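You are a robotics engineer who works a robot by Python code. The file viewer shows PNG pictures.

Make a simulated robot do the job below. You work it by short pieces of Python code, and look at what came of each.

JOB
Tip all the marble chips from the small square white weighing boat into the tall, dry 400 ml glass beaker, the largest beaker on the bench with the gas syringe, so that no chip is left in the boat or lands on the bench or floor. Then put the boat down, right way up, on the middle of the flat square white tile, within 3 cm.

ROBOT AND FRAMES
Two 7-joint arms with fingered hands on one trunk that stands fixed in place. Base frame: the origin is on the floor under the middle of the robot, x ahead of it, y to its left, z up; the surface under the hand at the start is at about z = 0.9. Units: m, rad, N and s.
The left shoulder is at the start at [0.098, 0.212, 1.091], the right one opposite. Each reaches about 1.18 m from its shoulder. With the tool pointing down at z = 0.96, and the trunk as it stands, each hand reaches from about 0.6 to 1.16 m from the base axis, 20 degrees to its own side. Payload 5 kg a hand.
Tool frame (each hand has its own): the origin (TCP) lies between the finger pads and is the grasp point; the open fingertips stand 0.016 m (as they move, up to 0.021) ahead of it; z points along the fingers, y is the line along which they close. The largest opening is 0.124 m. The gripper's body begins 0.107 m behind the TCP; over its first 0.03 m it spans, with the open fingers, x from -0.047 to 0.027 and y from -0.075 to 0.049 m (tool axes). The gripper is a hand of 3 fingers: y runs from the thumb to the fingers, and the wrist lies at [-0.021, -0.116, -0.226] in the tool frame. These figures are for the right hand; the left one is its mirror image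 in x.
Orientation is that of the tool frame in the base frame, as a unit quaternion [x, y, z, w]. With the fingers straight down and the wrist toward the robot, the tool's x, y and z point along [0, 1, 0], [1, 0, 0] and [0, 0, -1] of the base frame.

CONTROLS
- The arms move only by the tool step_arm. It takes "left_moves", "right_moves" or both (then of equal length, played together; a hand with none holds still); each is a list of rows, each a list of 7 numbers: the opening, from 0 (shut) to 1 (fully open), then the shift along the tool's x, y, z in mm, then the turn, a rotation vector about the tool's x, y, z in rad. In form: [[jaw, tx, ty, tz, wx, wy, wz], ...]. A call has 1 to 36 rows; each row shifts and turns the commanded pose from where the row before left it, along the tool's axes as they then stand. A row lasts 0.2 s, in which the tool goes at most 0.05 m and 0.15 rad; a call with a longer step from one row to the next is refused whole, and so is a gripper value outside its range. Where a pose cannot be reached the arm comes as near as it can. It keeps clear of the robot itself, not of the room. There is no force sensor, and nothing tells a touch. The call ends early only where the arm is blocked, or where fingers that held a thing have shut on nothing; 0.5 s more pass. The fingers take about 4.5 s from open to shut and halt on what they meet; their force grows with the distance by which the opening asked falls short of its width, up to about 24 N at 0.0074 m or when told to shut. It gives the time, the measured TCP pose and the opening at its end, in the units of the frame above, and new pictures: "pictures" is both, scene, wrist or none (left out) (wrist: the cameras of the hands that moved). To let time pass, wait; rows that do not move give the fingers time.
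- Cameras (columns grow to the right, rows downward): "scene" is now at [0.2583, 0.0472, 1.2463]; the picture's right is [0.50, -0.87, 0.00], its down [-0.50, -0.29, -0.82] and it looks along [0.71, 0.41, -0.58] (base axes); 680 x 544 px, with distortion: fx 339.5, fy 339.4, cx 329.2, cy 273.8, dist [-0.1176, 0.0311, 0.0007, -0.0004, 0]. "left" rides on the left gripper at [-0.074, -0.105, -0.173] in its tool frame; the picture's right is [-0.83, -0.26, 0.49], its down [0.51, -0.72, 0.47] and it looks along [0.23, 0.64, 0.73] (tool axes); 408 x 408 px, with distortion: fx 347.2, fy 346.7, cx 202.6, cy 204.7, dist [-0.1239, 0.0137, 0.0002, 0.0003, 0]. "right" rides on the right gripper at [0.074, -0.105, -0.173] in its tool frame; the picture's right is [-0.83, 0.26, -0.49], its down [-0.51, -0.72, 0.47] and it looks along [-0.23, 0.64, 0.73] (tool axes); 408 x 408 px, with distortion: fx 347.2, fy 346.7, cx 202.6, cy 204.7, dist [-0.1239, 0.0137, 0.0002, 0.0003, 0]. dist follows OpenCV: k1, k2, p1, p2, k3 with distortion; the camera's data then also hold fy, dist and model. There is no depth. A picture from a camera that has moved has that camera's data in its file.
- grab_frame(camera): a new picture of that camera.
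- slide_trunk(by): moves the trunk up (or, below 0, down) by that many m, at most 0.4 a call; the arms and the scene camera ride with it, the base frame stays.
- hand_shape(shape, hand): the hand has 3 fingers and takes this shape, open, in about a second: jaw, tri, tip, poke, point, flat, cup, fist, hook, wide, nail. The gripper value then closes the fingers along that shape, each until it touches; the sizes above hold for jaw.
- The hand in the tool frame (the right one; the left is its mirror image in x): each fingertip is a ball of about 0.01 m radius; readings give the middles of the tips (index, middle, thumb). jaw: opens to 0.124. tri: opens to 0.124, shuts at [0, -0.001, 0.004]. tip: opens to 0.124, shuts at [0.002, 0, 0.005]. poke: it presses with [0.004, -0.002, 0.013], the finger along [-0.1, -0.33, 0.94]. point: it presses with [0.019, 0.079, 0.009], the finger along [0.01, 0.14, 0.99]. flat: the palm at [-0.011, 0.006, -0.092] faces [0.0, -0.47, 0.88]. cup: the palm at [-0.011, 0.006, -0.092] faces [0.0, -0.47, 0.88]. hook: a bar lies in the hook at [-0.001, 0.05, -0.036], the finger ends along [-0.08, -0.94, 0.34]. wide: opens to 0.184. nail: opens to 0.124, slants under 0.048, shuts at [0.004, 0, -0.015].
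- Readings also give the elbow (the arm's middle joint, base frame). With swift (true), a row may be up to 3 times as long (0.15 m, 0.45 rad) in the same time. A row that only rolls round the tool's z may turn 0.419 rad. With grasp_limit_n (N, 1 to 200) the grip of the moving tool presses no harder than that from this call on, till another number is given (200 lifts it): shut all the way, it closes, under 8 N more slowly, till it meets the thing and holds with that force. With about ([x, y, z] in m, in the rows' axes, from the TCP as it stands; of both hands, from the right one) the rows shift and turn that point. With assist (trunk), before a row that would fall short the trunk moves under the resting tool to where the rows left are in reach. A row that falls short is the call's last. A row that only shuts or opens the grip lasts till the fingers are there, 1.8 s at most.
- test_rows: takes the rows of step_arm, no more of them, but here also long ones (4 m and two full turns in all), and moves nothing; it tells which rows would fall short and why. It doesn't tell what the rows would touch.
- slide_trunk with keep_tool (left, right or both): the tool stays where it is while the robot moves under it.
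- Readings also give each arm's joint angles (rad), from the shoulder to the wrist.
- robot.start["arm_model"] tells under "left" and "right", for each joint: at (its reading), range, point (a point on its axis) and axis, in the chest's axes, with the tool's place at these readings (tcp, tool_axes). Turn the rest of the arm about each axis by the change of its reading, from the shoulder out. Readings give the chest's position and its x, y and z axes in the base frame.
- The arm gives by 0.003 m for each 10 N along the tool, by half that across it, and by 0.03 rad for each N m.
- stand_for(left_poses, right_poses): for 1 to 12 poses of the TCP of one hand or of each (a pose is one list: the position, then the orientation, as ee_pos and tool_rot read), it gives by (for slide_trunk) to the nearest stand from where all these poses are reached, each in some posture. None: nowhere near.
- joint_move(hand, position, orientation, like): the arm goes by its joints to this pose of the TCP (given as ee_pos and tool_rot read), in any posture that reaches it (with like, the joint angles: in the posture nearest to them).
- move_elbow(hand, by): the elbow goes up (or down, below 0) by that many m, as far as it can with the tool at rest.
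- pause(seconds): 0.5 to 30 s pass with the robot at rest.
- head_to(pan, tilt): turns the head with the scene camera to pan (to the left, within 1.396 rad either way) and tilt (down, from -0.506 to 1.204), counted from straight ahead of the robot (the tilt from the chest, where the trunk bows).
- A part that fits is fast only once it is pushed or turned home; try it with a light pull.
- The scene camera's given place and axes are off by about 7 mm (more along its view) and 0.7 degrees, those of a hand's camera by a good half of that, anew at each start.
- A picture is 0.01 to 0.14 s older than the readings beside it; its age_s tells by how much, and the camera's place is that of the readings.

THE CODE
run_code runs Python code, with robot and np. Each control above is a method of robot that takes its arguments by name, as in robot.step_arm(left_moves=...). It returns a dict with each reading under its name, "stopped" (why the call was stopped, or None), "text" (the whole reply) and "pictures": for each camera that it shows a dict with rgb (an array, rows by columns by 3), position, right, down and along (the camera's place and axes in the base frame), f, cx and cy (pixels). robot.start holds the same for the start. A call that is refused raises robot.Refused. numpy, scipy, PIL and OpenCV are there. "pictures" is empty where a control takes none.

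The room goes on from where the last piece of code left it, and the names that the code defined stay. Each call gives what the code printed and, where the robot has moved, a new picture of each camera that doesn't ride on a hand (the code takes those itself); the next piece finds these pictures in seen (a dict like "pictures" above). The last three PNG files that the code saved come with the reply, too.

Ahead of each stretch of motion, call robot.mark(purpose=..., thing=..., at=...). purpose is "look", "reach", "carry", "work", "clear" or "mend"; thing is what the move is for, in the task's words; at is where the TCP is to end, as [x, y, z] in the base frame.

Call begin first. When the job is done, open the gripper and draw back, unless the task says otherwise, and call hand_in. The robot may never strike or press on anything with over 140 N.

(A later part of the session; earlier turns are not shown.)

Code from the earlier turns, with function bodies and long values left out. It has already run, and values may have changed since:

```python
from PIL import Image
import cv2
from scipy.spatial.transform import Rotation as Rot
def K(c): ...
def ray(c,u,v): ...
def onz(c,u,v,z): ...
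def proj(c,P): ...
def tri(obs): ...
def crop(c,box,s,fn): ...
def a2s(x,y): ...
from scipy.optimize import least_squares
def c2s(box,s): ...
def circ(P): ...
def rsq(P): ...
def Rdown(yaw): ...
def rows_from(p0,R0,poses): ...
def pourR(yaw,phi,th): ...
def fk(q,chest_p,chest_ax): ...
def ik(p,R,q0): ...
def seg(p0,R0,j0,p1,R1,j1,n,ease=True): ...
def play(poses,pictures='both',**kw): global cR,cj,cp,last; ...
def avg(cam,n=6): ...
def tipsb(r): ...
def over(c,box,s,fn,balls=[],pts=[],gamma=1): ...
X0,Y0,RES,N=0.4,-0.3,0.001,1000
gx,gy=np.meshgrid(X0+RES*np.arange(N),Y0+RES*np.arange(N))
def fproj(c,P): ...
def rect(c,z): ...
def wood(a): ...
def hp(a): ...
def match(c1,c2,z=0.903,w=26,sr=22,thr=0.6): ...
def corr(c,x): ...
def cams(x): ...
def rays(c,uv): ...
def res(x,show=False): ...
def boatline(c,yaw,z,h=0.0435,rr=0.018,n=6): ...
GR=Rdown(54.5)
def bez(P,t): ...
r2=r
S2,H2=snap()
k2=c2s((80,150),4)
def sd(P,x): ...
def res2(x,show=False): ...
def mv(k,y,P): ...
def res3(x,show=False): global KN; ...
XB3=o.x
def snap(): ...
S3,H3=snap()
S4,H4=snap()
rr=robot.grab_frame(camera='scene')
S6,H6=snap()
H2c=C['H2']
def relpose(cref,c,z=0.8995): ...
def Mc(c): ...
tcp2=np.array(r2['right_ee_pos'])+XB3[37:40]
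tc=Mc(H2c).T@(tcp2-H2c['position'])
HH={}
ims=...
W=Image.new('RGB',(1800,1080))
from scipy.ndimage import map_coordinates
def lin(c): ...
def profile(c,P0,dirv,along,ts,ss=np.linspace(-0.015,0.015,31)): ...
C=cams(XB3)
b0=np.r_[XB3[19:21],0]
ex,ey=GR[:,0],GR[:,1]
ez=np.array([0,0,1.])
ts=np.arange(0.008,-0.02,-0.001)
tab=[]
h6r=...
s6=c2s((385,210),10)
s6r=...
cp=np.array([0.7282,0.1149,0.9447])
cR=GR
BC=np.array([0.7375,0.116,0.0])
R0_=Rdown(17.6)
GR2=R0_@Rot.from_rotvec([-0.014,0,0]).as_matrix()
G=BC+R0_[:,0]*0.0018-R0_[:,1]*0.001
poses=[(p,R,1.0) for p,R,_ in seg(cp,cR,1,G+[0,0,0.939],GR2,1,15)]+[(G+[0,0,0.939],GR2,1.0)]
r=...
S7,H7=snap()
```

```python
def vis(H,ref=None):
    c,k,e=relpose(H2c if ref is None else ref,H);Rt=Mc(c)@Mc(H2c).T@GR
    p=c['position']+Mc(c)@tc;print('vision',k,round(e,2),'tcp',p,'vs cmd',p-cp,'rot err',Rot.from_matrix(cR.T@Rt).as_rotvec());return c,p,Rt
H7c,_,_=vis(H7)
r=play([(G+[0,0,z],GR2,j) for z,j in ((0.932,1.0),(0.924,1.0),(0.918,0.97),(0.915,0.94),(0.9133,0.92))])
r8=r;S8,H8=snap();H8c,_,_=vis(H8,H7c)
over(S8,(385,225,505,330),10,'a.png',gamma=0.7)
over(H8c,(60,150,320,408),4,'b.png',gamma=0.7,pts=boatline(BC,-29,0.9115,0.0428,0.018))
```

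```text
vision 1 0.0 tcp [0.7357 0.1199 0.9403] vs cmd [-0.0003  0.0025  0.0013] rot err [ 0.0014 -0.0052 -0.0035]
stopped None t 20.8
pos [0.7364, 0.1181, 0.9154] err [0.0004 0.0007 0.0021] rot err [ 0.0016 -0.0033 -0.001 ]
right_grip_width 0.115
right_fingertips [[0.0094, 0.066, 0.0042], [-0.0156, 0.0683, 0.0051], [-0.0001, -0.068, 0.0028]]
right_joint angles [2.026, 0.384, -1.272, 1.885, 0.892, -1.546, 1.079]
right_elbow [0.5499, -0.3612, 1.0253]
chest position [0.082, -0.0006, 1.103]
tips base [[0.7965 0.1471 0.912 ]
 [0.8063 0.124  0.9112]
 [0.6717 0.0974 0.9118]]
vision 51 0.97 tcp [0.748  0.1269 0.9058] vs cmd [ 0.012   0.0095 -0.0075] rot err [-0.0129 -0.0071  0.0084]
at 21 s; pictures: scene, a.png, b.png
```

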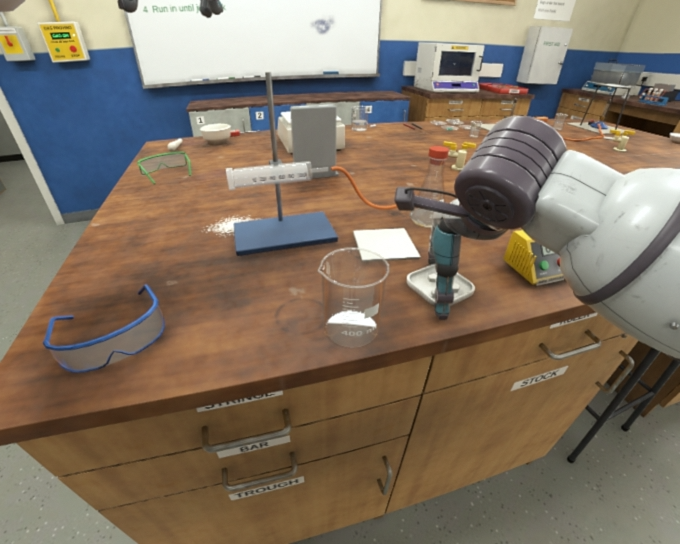

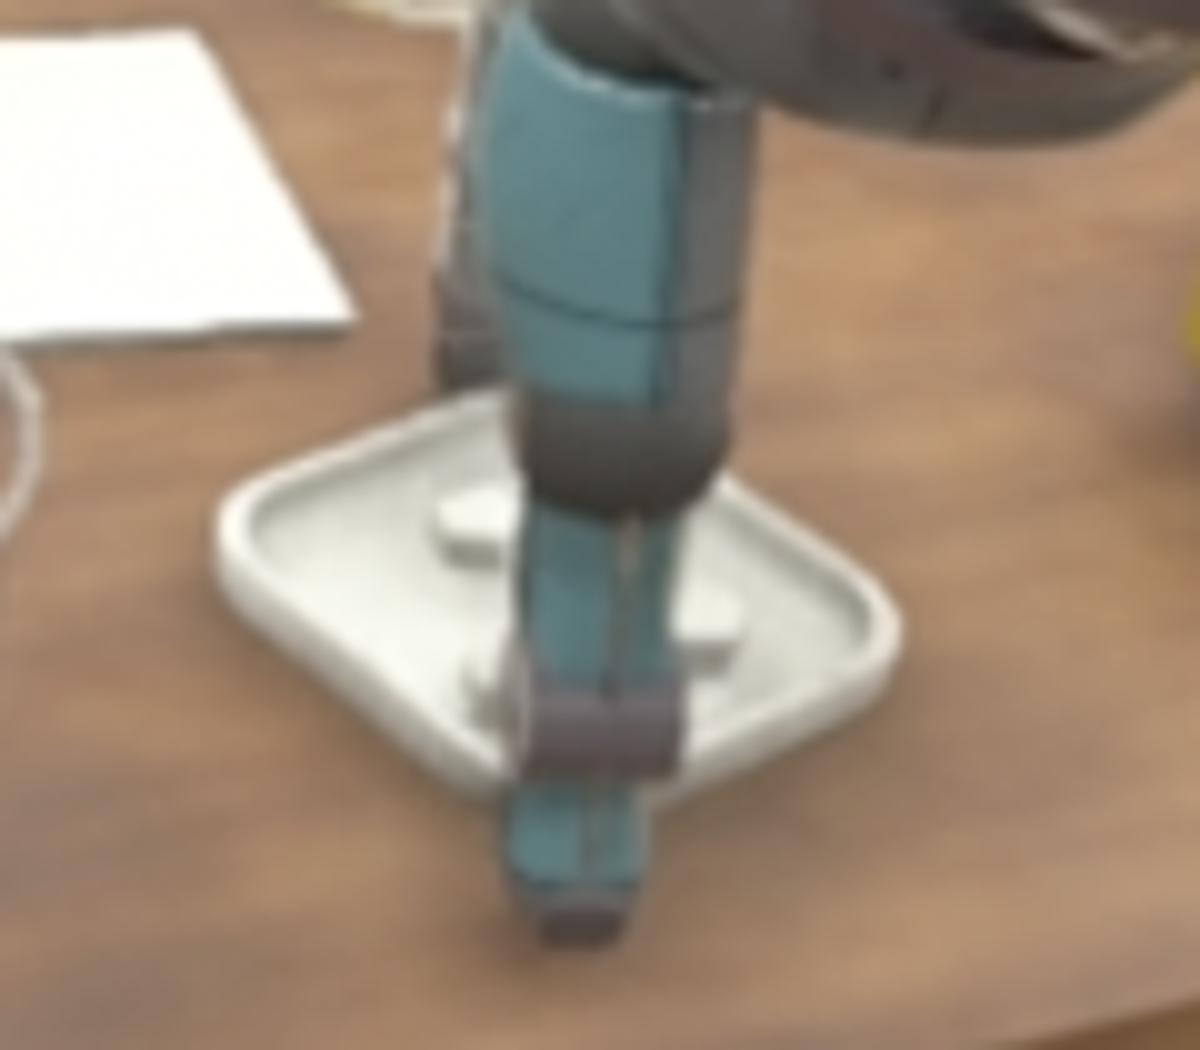

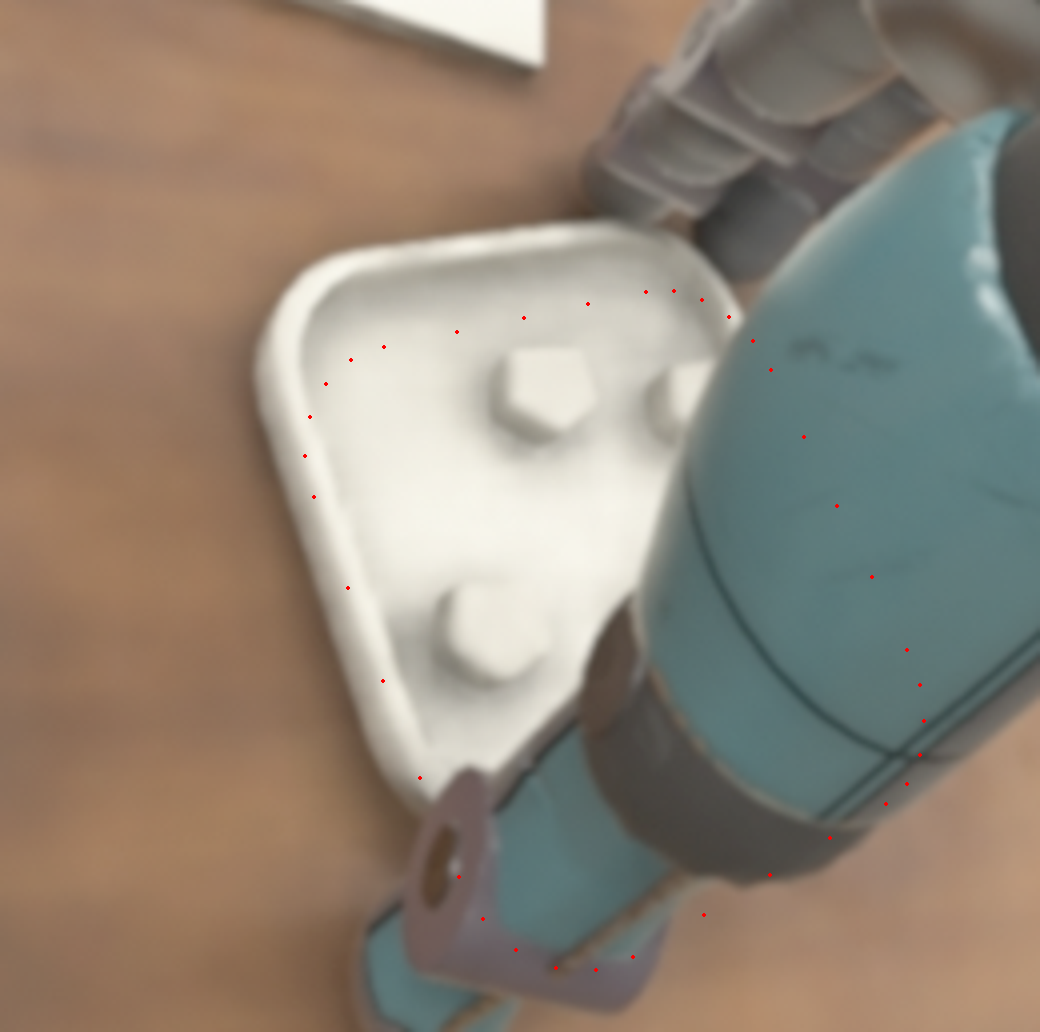

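```python
def match2(c1,c2,z=0.9005,w=18,sr=8,thr=0.7):
    A,B=rect(c1,z),rect(c2,z);mA,mB=wood(A),wood(B);a,b=hp(A),hp(B);out=[]
    for i in range(60,N-60,12):
        for j in range(60,N-60,12):
            if gx[i,j]+gy[i,j]<0.74: continue
            if mA[i-w-8:i+w+9,j-w-8:j+w+9].mean()<0.995 or mB[i-w-8:i+w+9,j-w-8:j+w+9].mean()<0.995: continue
            m=cv2.matchTemplate(b[i-w-sr:i+w+sr+1,j-w-sr:j+w+sr+1],a[i-w:i+w+1,j-w:j+w+1],cv2.TM_CCOEFF_NORMED)
            y,x=np.unravel_index(m.argmax(),m.shape)
            if m.max()<thr or min(x,y)==0 or max(x,y)==2*sr: continue
            dx=.5*(m[y,x-1]-m[y,x+1])/(m[y,x-1]-2*m[y,x]+m[y,x+1]);dy=.5*(m[y-1,x]-m[y+1,x])/(m[y-1,x]-2*m[y,x]+m[y+1,x])
            P=np.array([gx[i,j],gy[i,j],z]);Q=P+RES*np.array([x+dx-sr,y+dy-sr,0])
            out.append((proj(c1,P)[0],proj(c2,Q)[0]))
    return out
def relpose(cref,c,z=0.9005):
    m=np.array(match2(cref,c,z=z));d=rays(cref,m[:,0]);P=cref['position']+d*((z-cref['position'][2])/d[:,2])[:,None]
    o=least_squares(lambda x:np.r_[(proj(corr(c,x),P)-m[:,1]).ravel(),x*30],np.zeros(6),loss='soft_l1',f_scale=0.3,x_scale=0.003)
    return corr(c,o.x),len(m),np.median(np.abs(o.fun))
print(H7['position'],H8['position'])
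for ref in (H7,C['H1'],H2c):
    for H in (H7,H8):
        try: vis(H,ref)
        except Exception as e: print(e)
over(H8,(0,0,408,408),3,'b.png',gamma=0.8,pts=boatline(BC,-29,0.9115,0.0428,0.018))
Image.fromarray(np.concatenate([rect(H,0.9005)[250:700,200:700] for H in (H7,H8,H2c)],1)).save('a.png')
```

```text
[0.6139 0.1545 1.1069] [0.6148 0.1538 1.0831]
vision 370 0.0 tcp [0.7363 0.1184 0.9396] vs cmd [0.0003 0.001  0.0263] rot err [ 0.0015 -0.0055 -0.0031]
vision 225 0.5 tcp [0.7375 0.1178 0.9155] vs cmd [0.0015 0.0004 0.0022] rot err [ 0.0001 -0.0056 -0.0036]
vision 22 0.14 tcp [0.7338 0.1167 0.9416] vs cmd [-0.0022 -0.0007  0.0283] rot err [ 0.0021 -0.0039  0.0001]
vision 8 0.25 tcp [0.7322 0.1146 0.9235] vs cmd [-0.0038 -0.0028  0.0102] rot err [ 0.0193 -0.0026 -0.0016]
vision 14 0.3 tcp [0.7327 0.1157 0.9453] vs cmd [-0.0033 -0.0017  0.032 ] rot err [ 0.0122 -0.0075  0.    ]
vision 5 0.23 tcp [0.7298 0.1138 0.9237] vs cmd [-0.0062 -0.0036  0.0104] rot err [ 0.0065 -0.0023  0.015 ]
at 21 s; pictures: b.png, a.png
```

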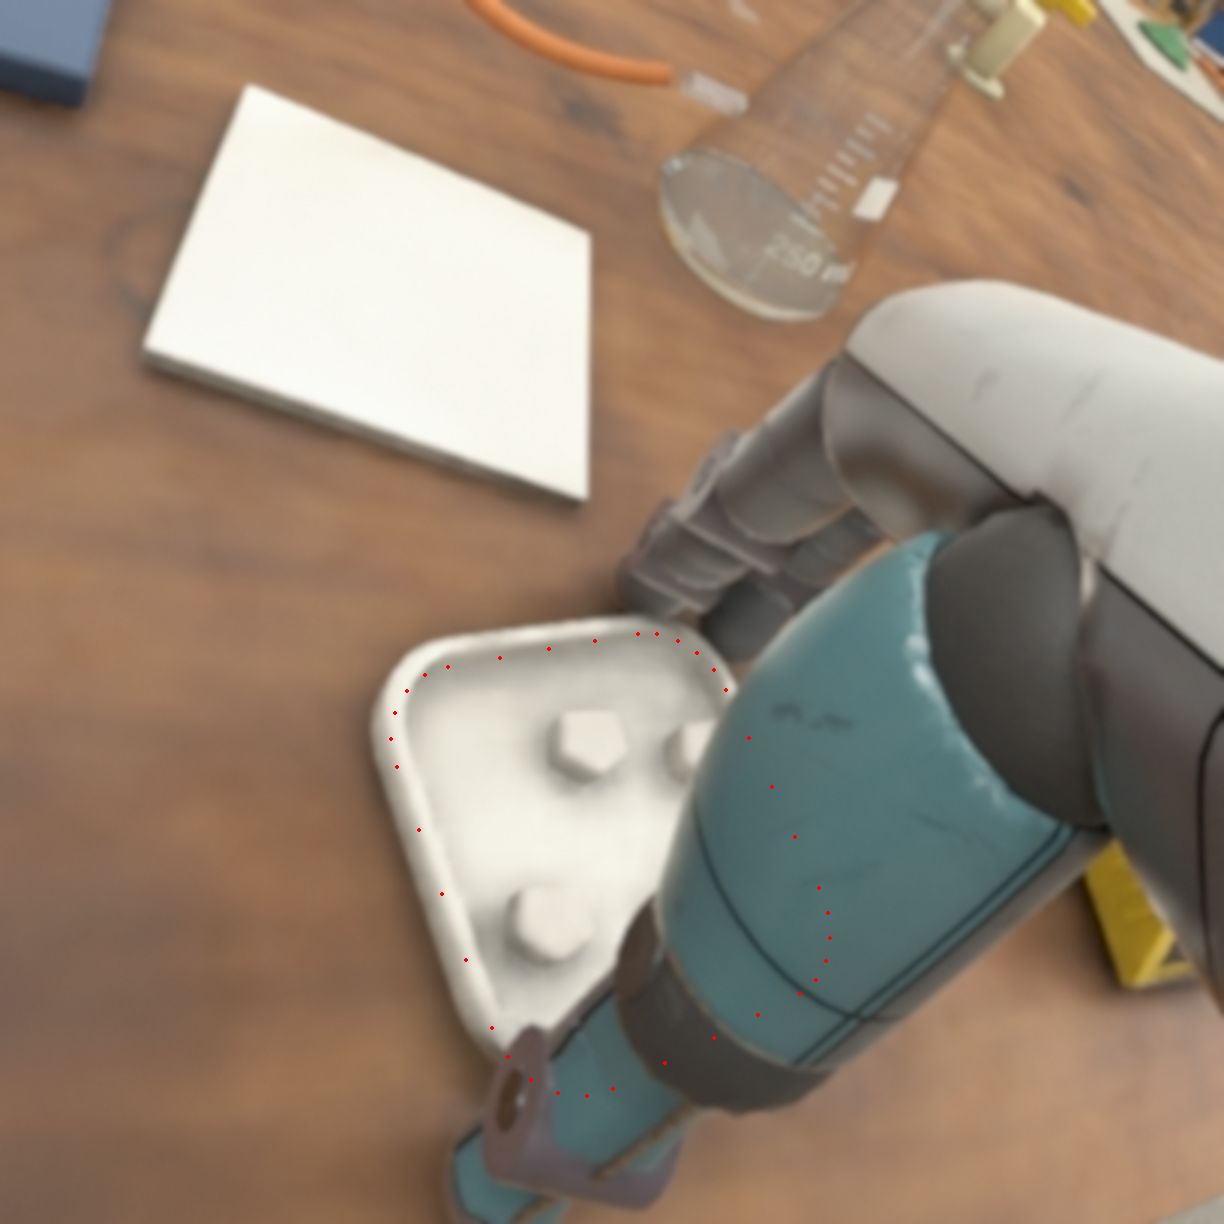

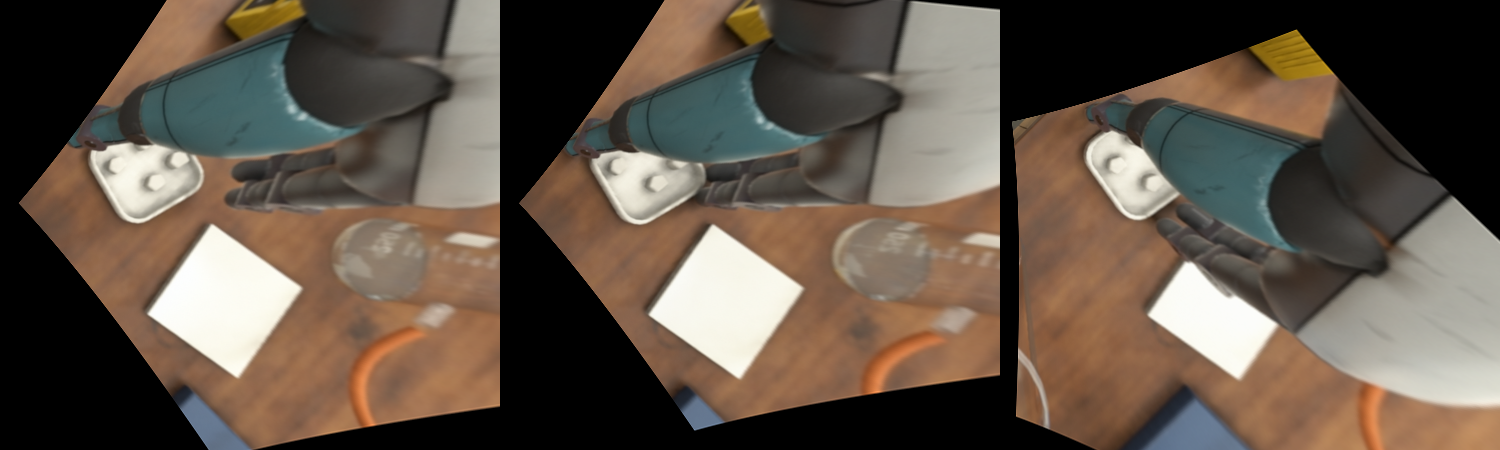

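```python
k8=c2s((60,150),4)
h8r=[(735,315),(700,265),(665,240),(610,232),(520,241),(430,251),(350,263),(305,295),(283,350),(290,420),(325,530),(365,650),(400,750)]
def fitboat(c,uv,z,x0):
    P=np.array([onz(c,*p,z) for p in uv]);o=least_squares(lambda x:sd(P,np.r_[x,0.0428,0.018]),x0);return o.x[:2],np.degrees(o.x[2]),np.std(o.fun)
fb=fitboat(H8,[k8(*p) for p in h8r],0.9115,[0.7375,0.116,-0.5]);print(fb,R0_.T@(np.r_[fb[0],0.9115]-r8['right_ee_pos']))
G=G+R0_[:,0]*0.0008+R0_[:,1]*0.0008
r=play([(G+[0,0,0.915],GR2,0.89),(G+[0,0,0.915],GR2,0.7),(G+[0,0,0.9145],GR2,0.7),(G+[0,0,0.9143],GR2,0.7)],grasp_limit_n=3)
r9=r;S9,H9=snap()
over(S9,(385,225,505,330),10,'a.png',gamma=0.7)
over(H9,(60,150,320,408),4,'b.png',gamma=0.7)
```

```text
(array([0.7394, 0.119 ]), np.float64(-31.851407801367756), np.float64(0.0004593119852435946)) [-0.      0.0032  0.0039]
stopped None t 21.8
pos [0.7373, 0.1182, 0.9145] err [ 0.0008 -0.0002  0.0002] rot err [ 0.0016 -0.0033 -0.001 ]
right_grip_width 0.115
right_fingertips [[0.0074, 0.0658, 0.0051], [-0.0156, 0.0683, 0.0051], [-0.0001, -0.068, 0.0028]]
right_joint angles [2.026, 0.38, -1.272, 1.881, 0.892, -1.548, 1.079]
right_elbow [0.5511, -0.3568, 1.0231]
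chest position [0.0822, -0.0005, 1.103]
tips base [[0.7978 0.1452 0.9102]
 [0.8072 0.1241 0.9103]
 [0.6726 0.0975 0.9109]]
at 22 s; pictures: scene, a.png, b.png
```

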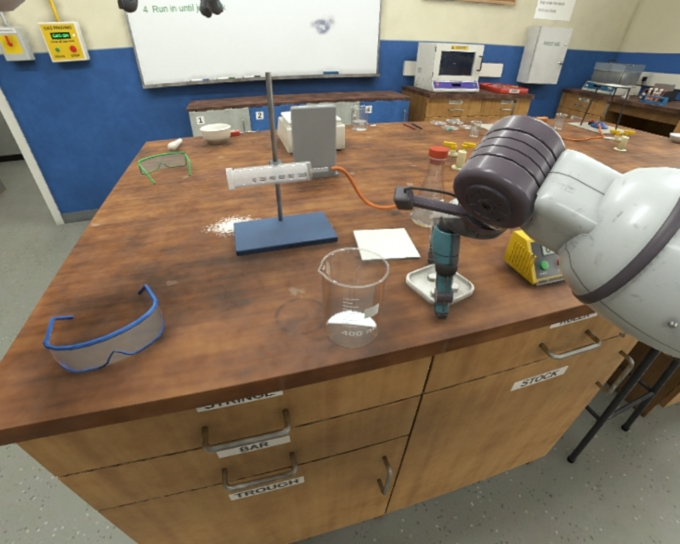

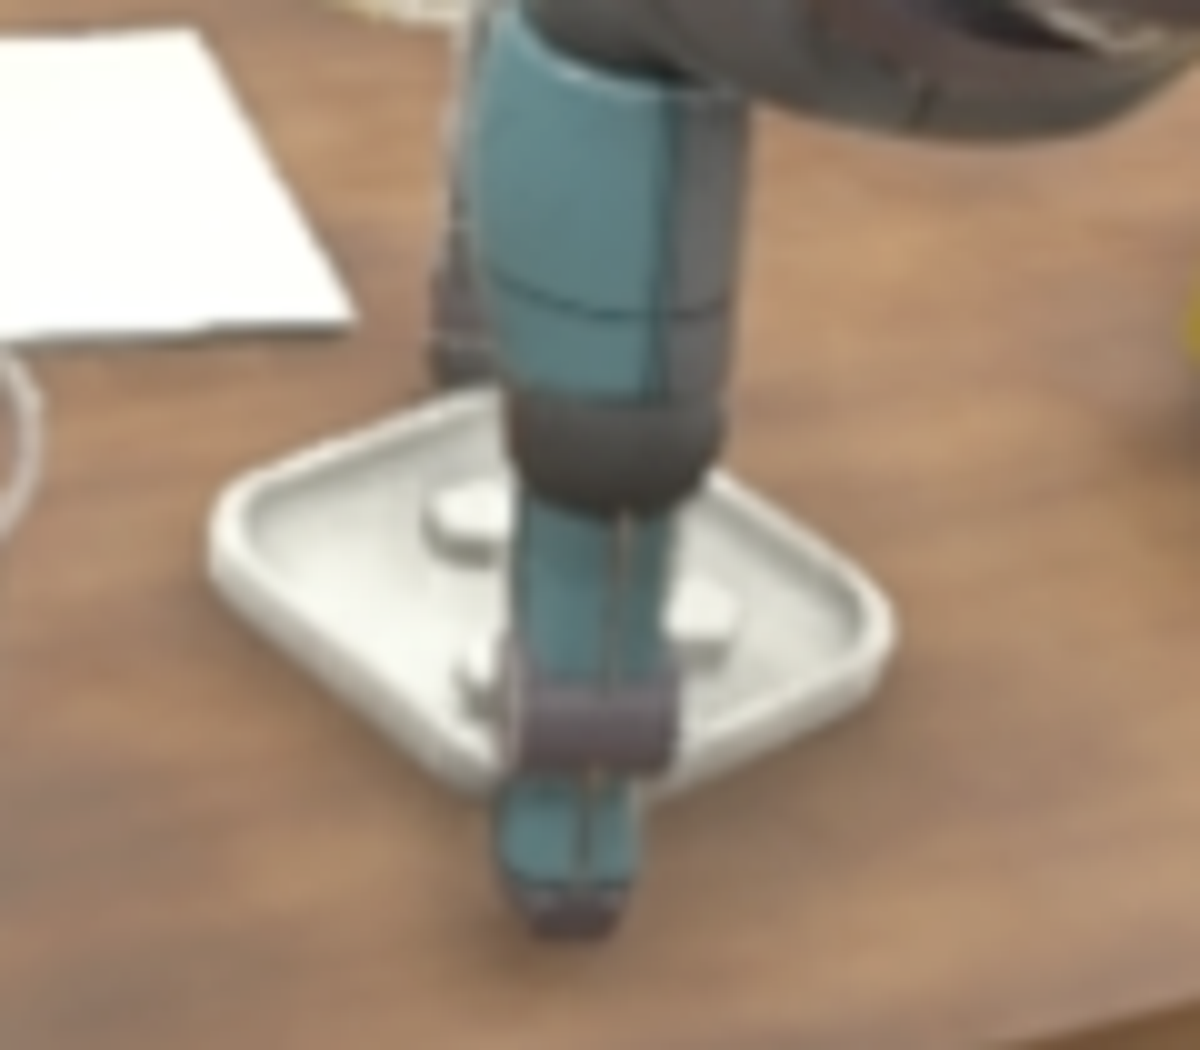

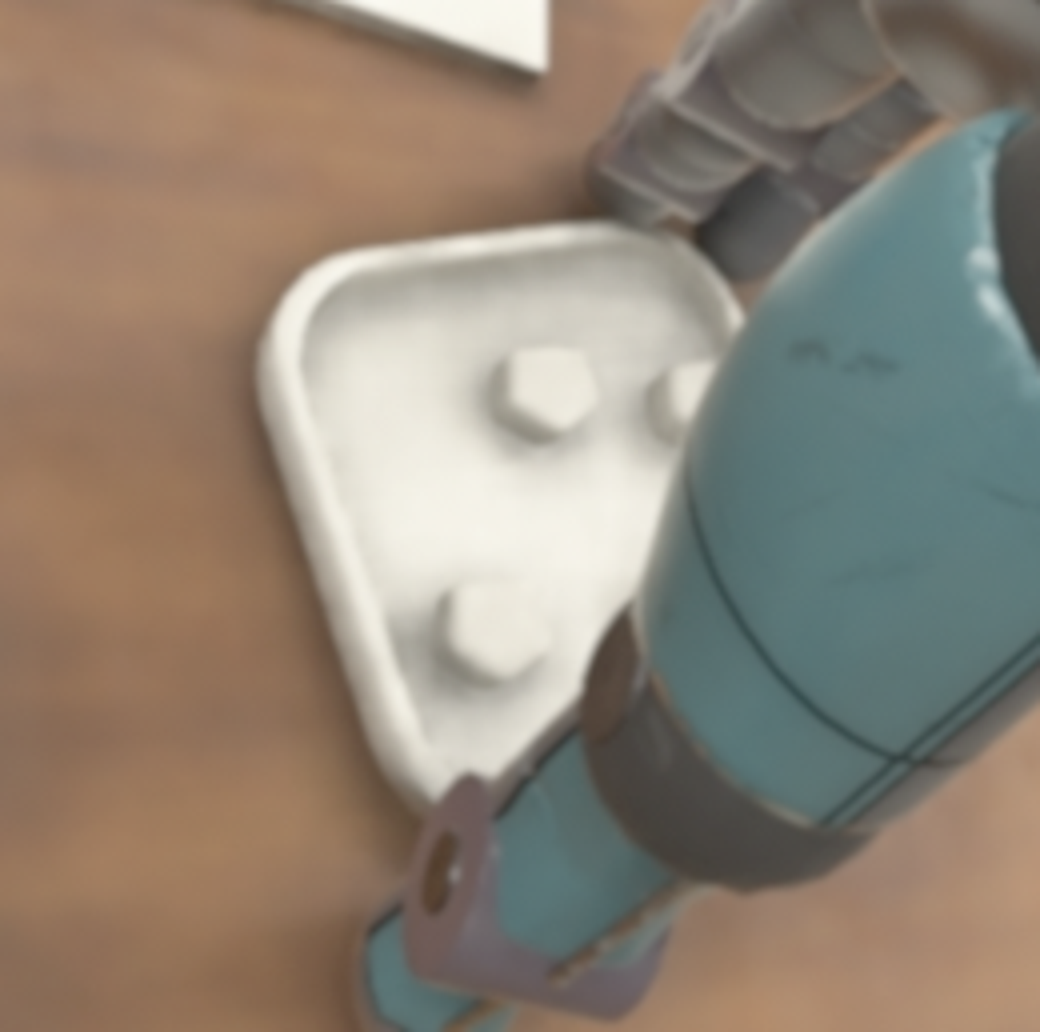

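```python
def ridge(c,ctr,yaw,z,it=3,Rb=None,show=None):
    x=np.array([ctr[0],ctr[1],np.radians(yaw)]);img=c['rgb'].astype(float)
    for _ in range(it):
        P=boatline(x,np.degrees(x[2]),z,0.0428,0.018);Pn=(boatline(x,np.degrees(x[2]),z,0.0438,0.019)-P)/0.001
        ts=np.linspace(-0.004,0.009,53);E=[]
        for p,n in zip(P,Pn):
            uv=proj(c,p+ts[:,None]*n);v=np.stack([map_coordinates(img[...,k],[uv[:,1],uv[:,0]],order=1) for k in range(3)],1)
            if v[:,2].max()<185 or v[0,2]<130 or not wood(v[-1:])[0]: continue
            b=cv2.GaussianBlur(v[:,2:3],(0,0),2).ravel();cv=np.gradient(np.gradient(b));i=cv[4:-4].argmin()+4
            E.append(p+ts[i]*n)
        E=np.array(E);o=least_squares(lambda y:sd(E,np.r_[y,0.0428,0.018]),x,loss='soft_l1',f_scale=0.0005);x=o.x
    return x[:2],np.degrees(x[2]),len(E),np.std(o.fun)
for n,c,ct,yw in [('S1',C['S'],b0,-35.5),('H1',C['H1'],b0,-35.5),('S6',S6,BC,-29),('H6',H6,BC,-29),('S7',S7,BC,-29),('H7',H7,BC,-29),('S9',S9,BC+[.002,.002,0],-29),('H9',H9,BC+[.002,.003,0],-29)]:
    print(n,ridge(c,ct,yw,0.9115))
fb=ridge(S9,BC+[.002,.002,0],-29,0.9115)
over(S9,(385,225,505,330),10,'a.png',gamma=0.7,pts=np.r_[boatline(fb[0],fb[1],0.9115,0.0428,0.018),boatline(fb[0],fb[1],0.9115,0.044,0.0)],balls=tipsb(r9))
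fb=ridge(H9,BC+[.002,.002,0],-29,0.9115)
over(H9,(60,150,320,408),4,'b.png',gamma=0.7,pts=np.r_[boatline(fb[0],fb[1],0.9115,0.0428,0.018),boatline(fb[0],fb[1],0.9115,0.044,0.0)],balls=tipsb(r9))
```

```text
S1 (array([0.7358, 0.1087]), np.float64(-36.38395036866105), 30, np.float64(0.0006271484320491407))
H1 (array([0.7354, 0.1094]), np.float64(-35.79357373627418), 36, np.float64(0.00035805278092624823))
S6 (array([0.7391, 0.1158]), np.float64(-29.993523885535183), 19, np.float64(0.0006978176679564934))
H6 (array([0.7383, 0.1163]), np.float64(-30.340733290271015), 22, np.float64(0.0006767275121281334))
S7 (array([0.739 , 0.1158]), np.float64(-30.491643411461656), 19, np.float64(0.0008749385144398888))
H7 (array([0.7405, 0.1182]), np.float64(-29.856240098220788), 16, np.float64(0.0007315141753462555))
S9 (array([0.7396, 0.1177]), np.float64(-29.736281100015745), 12, np.float64(0.0020640347692781483))
H9 (array([0.7398, 0.1198]), np.float64(-30.63968343366652), 9, np.float64(0.0007303615862638939))
at 22 s; pictures: a.png, b.png
```

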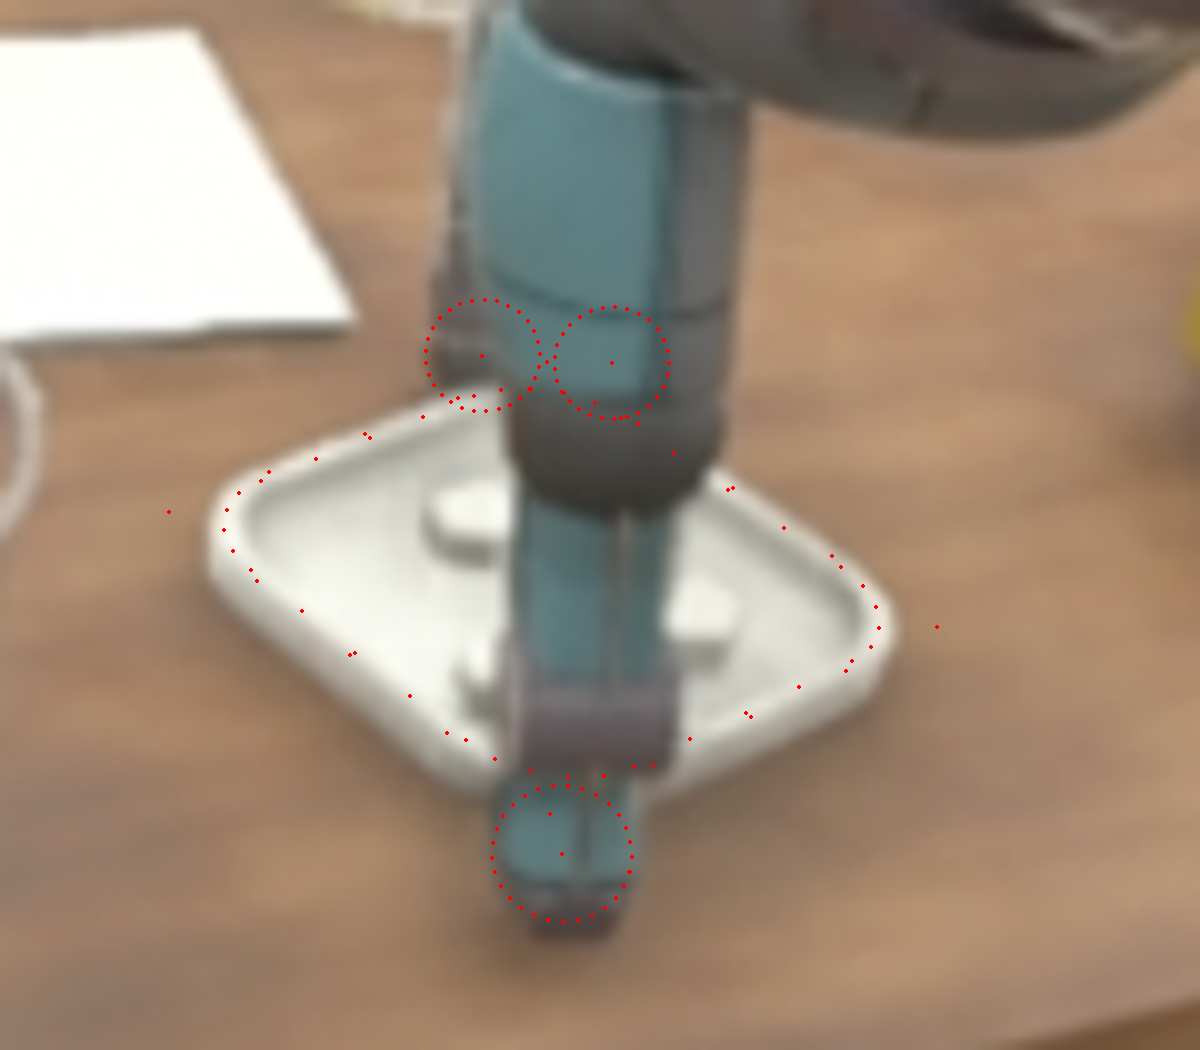

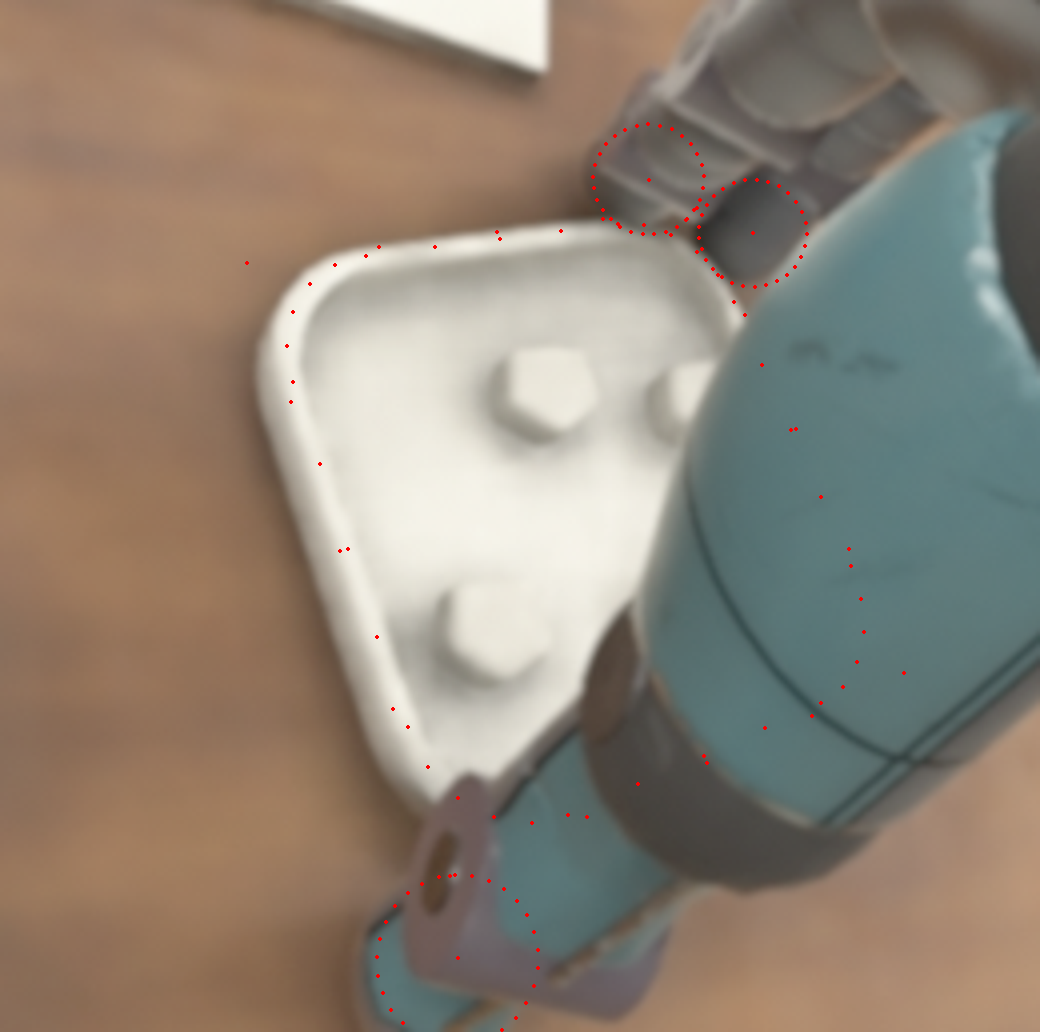

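```python
robot.mark(purpose='carry',thing='weighing boat with marble chips',at=[0.57,0.24,1.04])
r=play([(G+[0,0,z],GR2,0.7) for z in (0.9155,0.917,0.919,0.921)]);r10=r
S10,H10=snap()
def shift(A,B,boxes=((118,205,160,255),(195,198,245,232),(140,320,178,360),(175,228,215,268),(160,290,205,328))):
    a,b=A['rgb'][...,2].astype(np.float32),B['rgb'][...,2].astype(np.float32);o=[]
    for x0,y0,x1,y1 in boxes:
        s=10;m=cv2.matchTemplate(b[y0-s:y1+s,x0-s:x1+s],a[y0:y1,x0:x1],cv2.TM_CCOEFF_NORMED);y,x=np.unravel_index(m.argmax(),m.shape)
        if min(x,y)==0 or max(x,y)==2*s: o.append((99,99));continue
        o.append((x-s+.5*(m[y,x-1]-m[y,x+1])/(m[y,x-1]-2*m[y,x]+m[y,x+1]),y-s+.5*(m[y-1,x]-m[y+1,x])/(m[y-1,x]-2*m[y,x]+m[y+1,x])))
    return np.round(np.array(o,float),2).tolist()
print(shift(H9,r['pictures']['right']));print(shift(H9,H10))
over(S10,(385,225,505,330),10,'a.png',gamma=0.7)
over(H10,(60,150,320,408),4,'b.png',gamma=0.7)
```

```text
stopped None t 22.9
pos [0.736, 0.1184, 0.9214] err [-0.0005 -0.      0.0004] rot err [ 0.0016 -0.0033 -0.001 ]
right_grip_width 0.1147
right_fingertips [[0.0095, 0.0655, 0.0064], [-0.0157, 0.0673, 0.0056], [-0.0005, -0.0685, 0.0028]]
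right_joint angles [2.032, 0.379, -1.265, 1.881, 0.899, -1.555, 1.077]
right_elbow [0.5489, -0.3579, 1.0282]
chest position [0.0822, -0.0005, 1.103]
tips base [[0.7956 0.1473 0.9158]
 [0.805  0.1239 0.9167]
 [0.6709 0.0971 0.9178]]
[[-2.29, 3.96], [0.13, 2.24], [-1.55, 2.57], [-1.11, 2.59], [-1.38, 2.57]]
[[-2.29, 3.96], [0.13, 2.24], [-1.56, 2.57], [-1.11, 2.59], [-1.37, 2.55]]
at 23 s; pictures: scene, a.png, b.png
```

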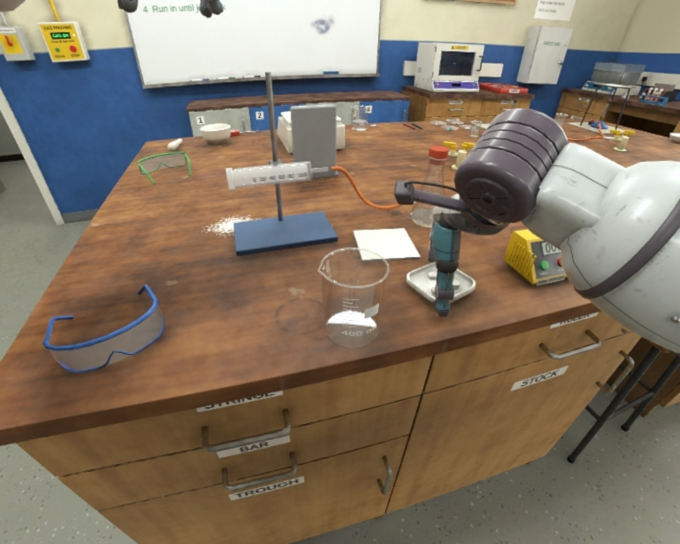

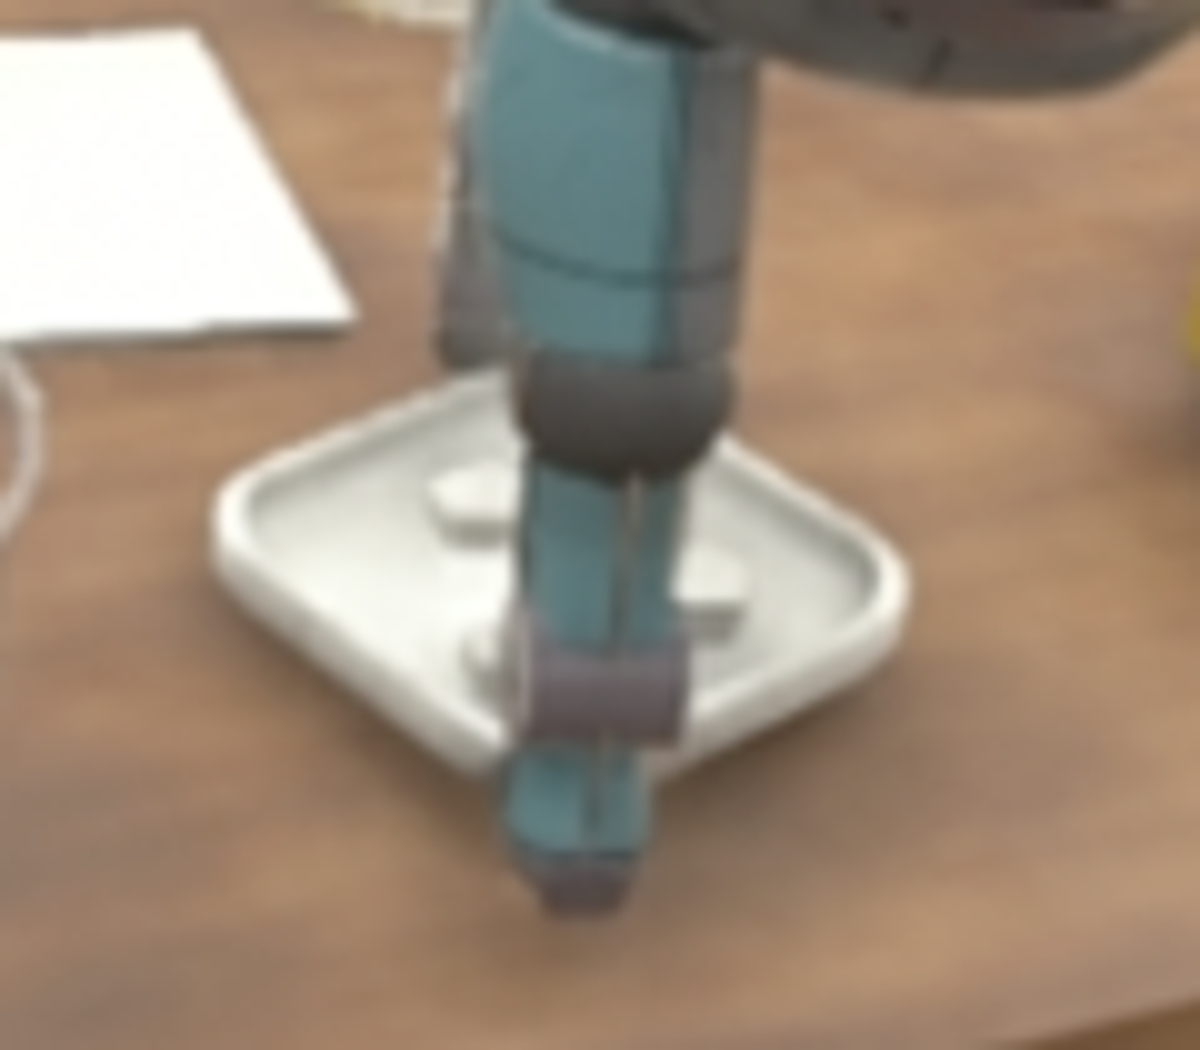

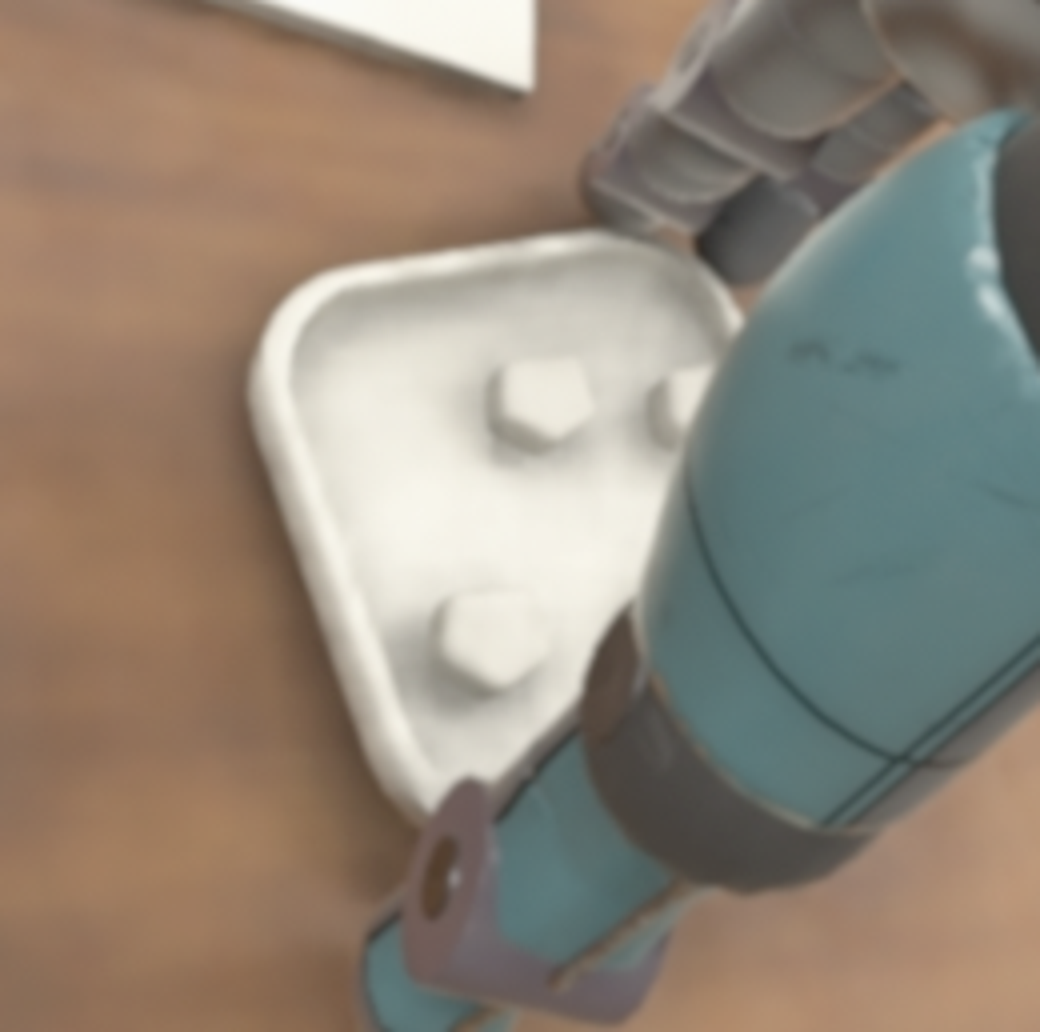

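```python
r=robot.pause(seconds=2.0);print(r['right_grip_width'],r['right_fingertips'])
S11,H11=snap();print(shift(H10,H11))
over(S11,(385,225,505,330),10,'a.png',gamma=0.7)
```

```text
0.1147 [[0.0095, 0.0655, 0.0064], [-0.0157, 0.0673, 0.0056], [-0.0005, -0.0685, 0.0028]]
[[-0.01, 0.0], [-0.02, 0.01], [0.02, -0.02], [0.0, -0.0], [-0.05, -0.02]]
at 25 s; pictures: scene, a.png
```

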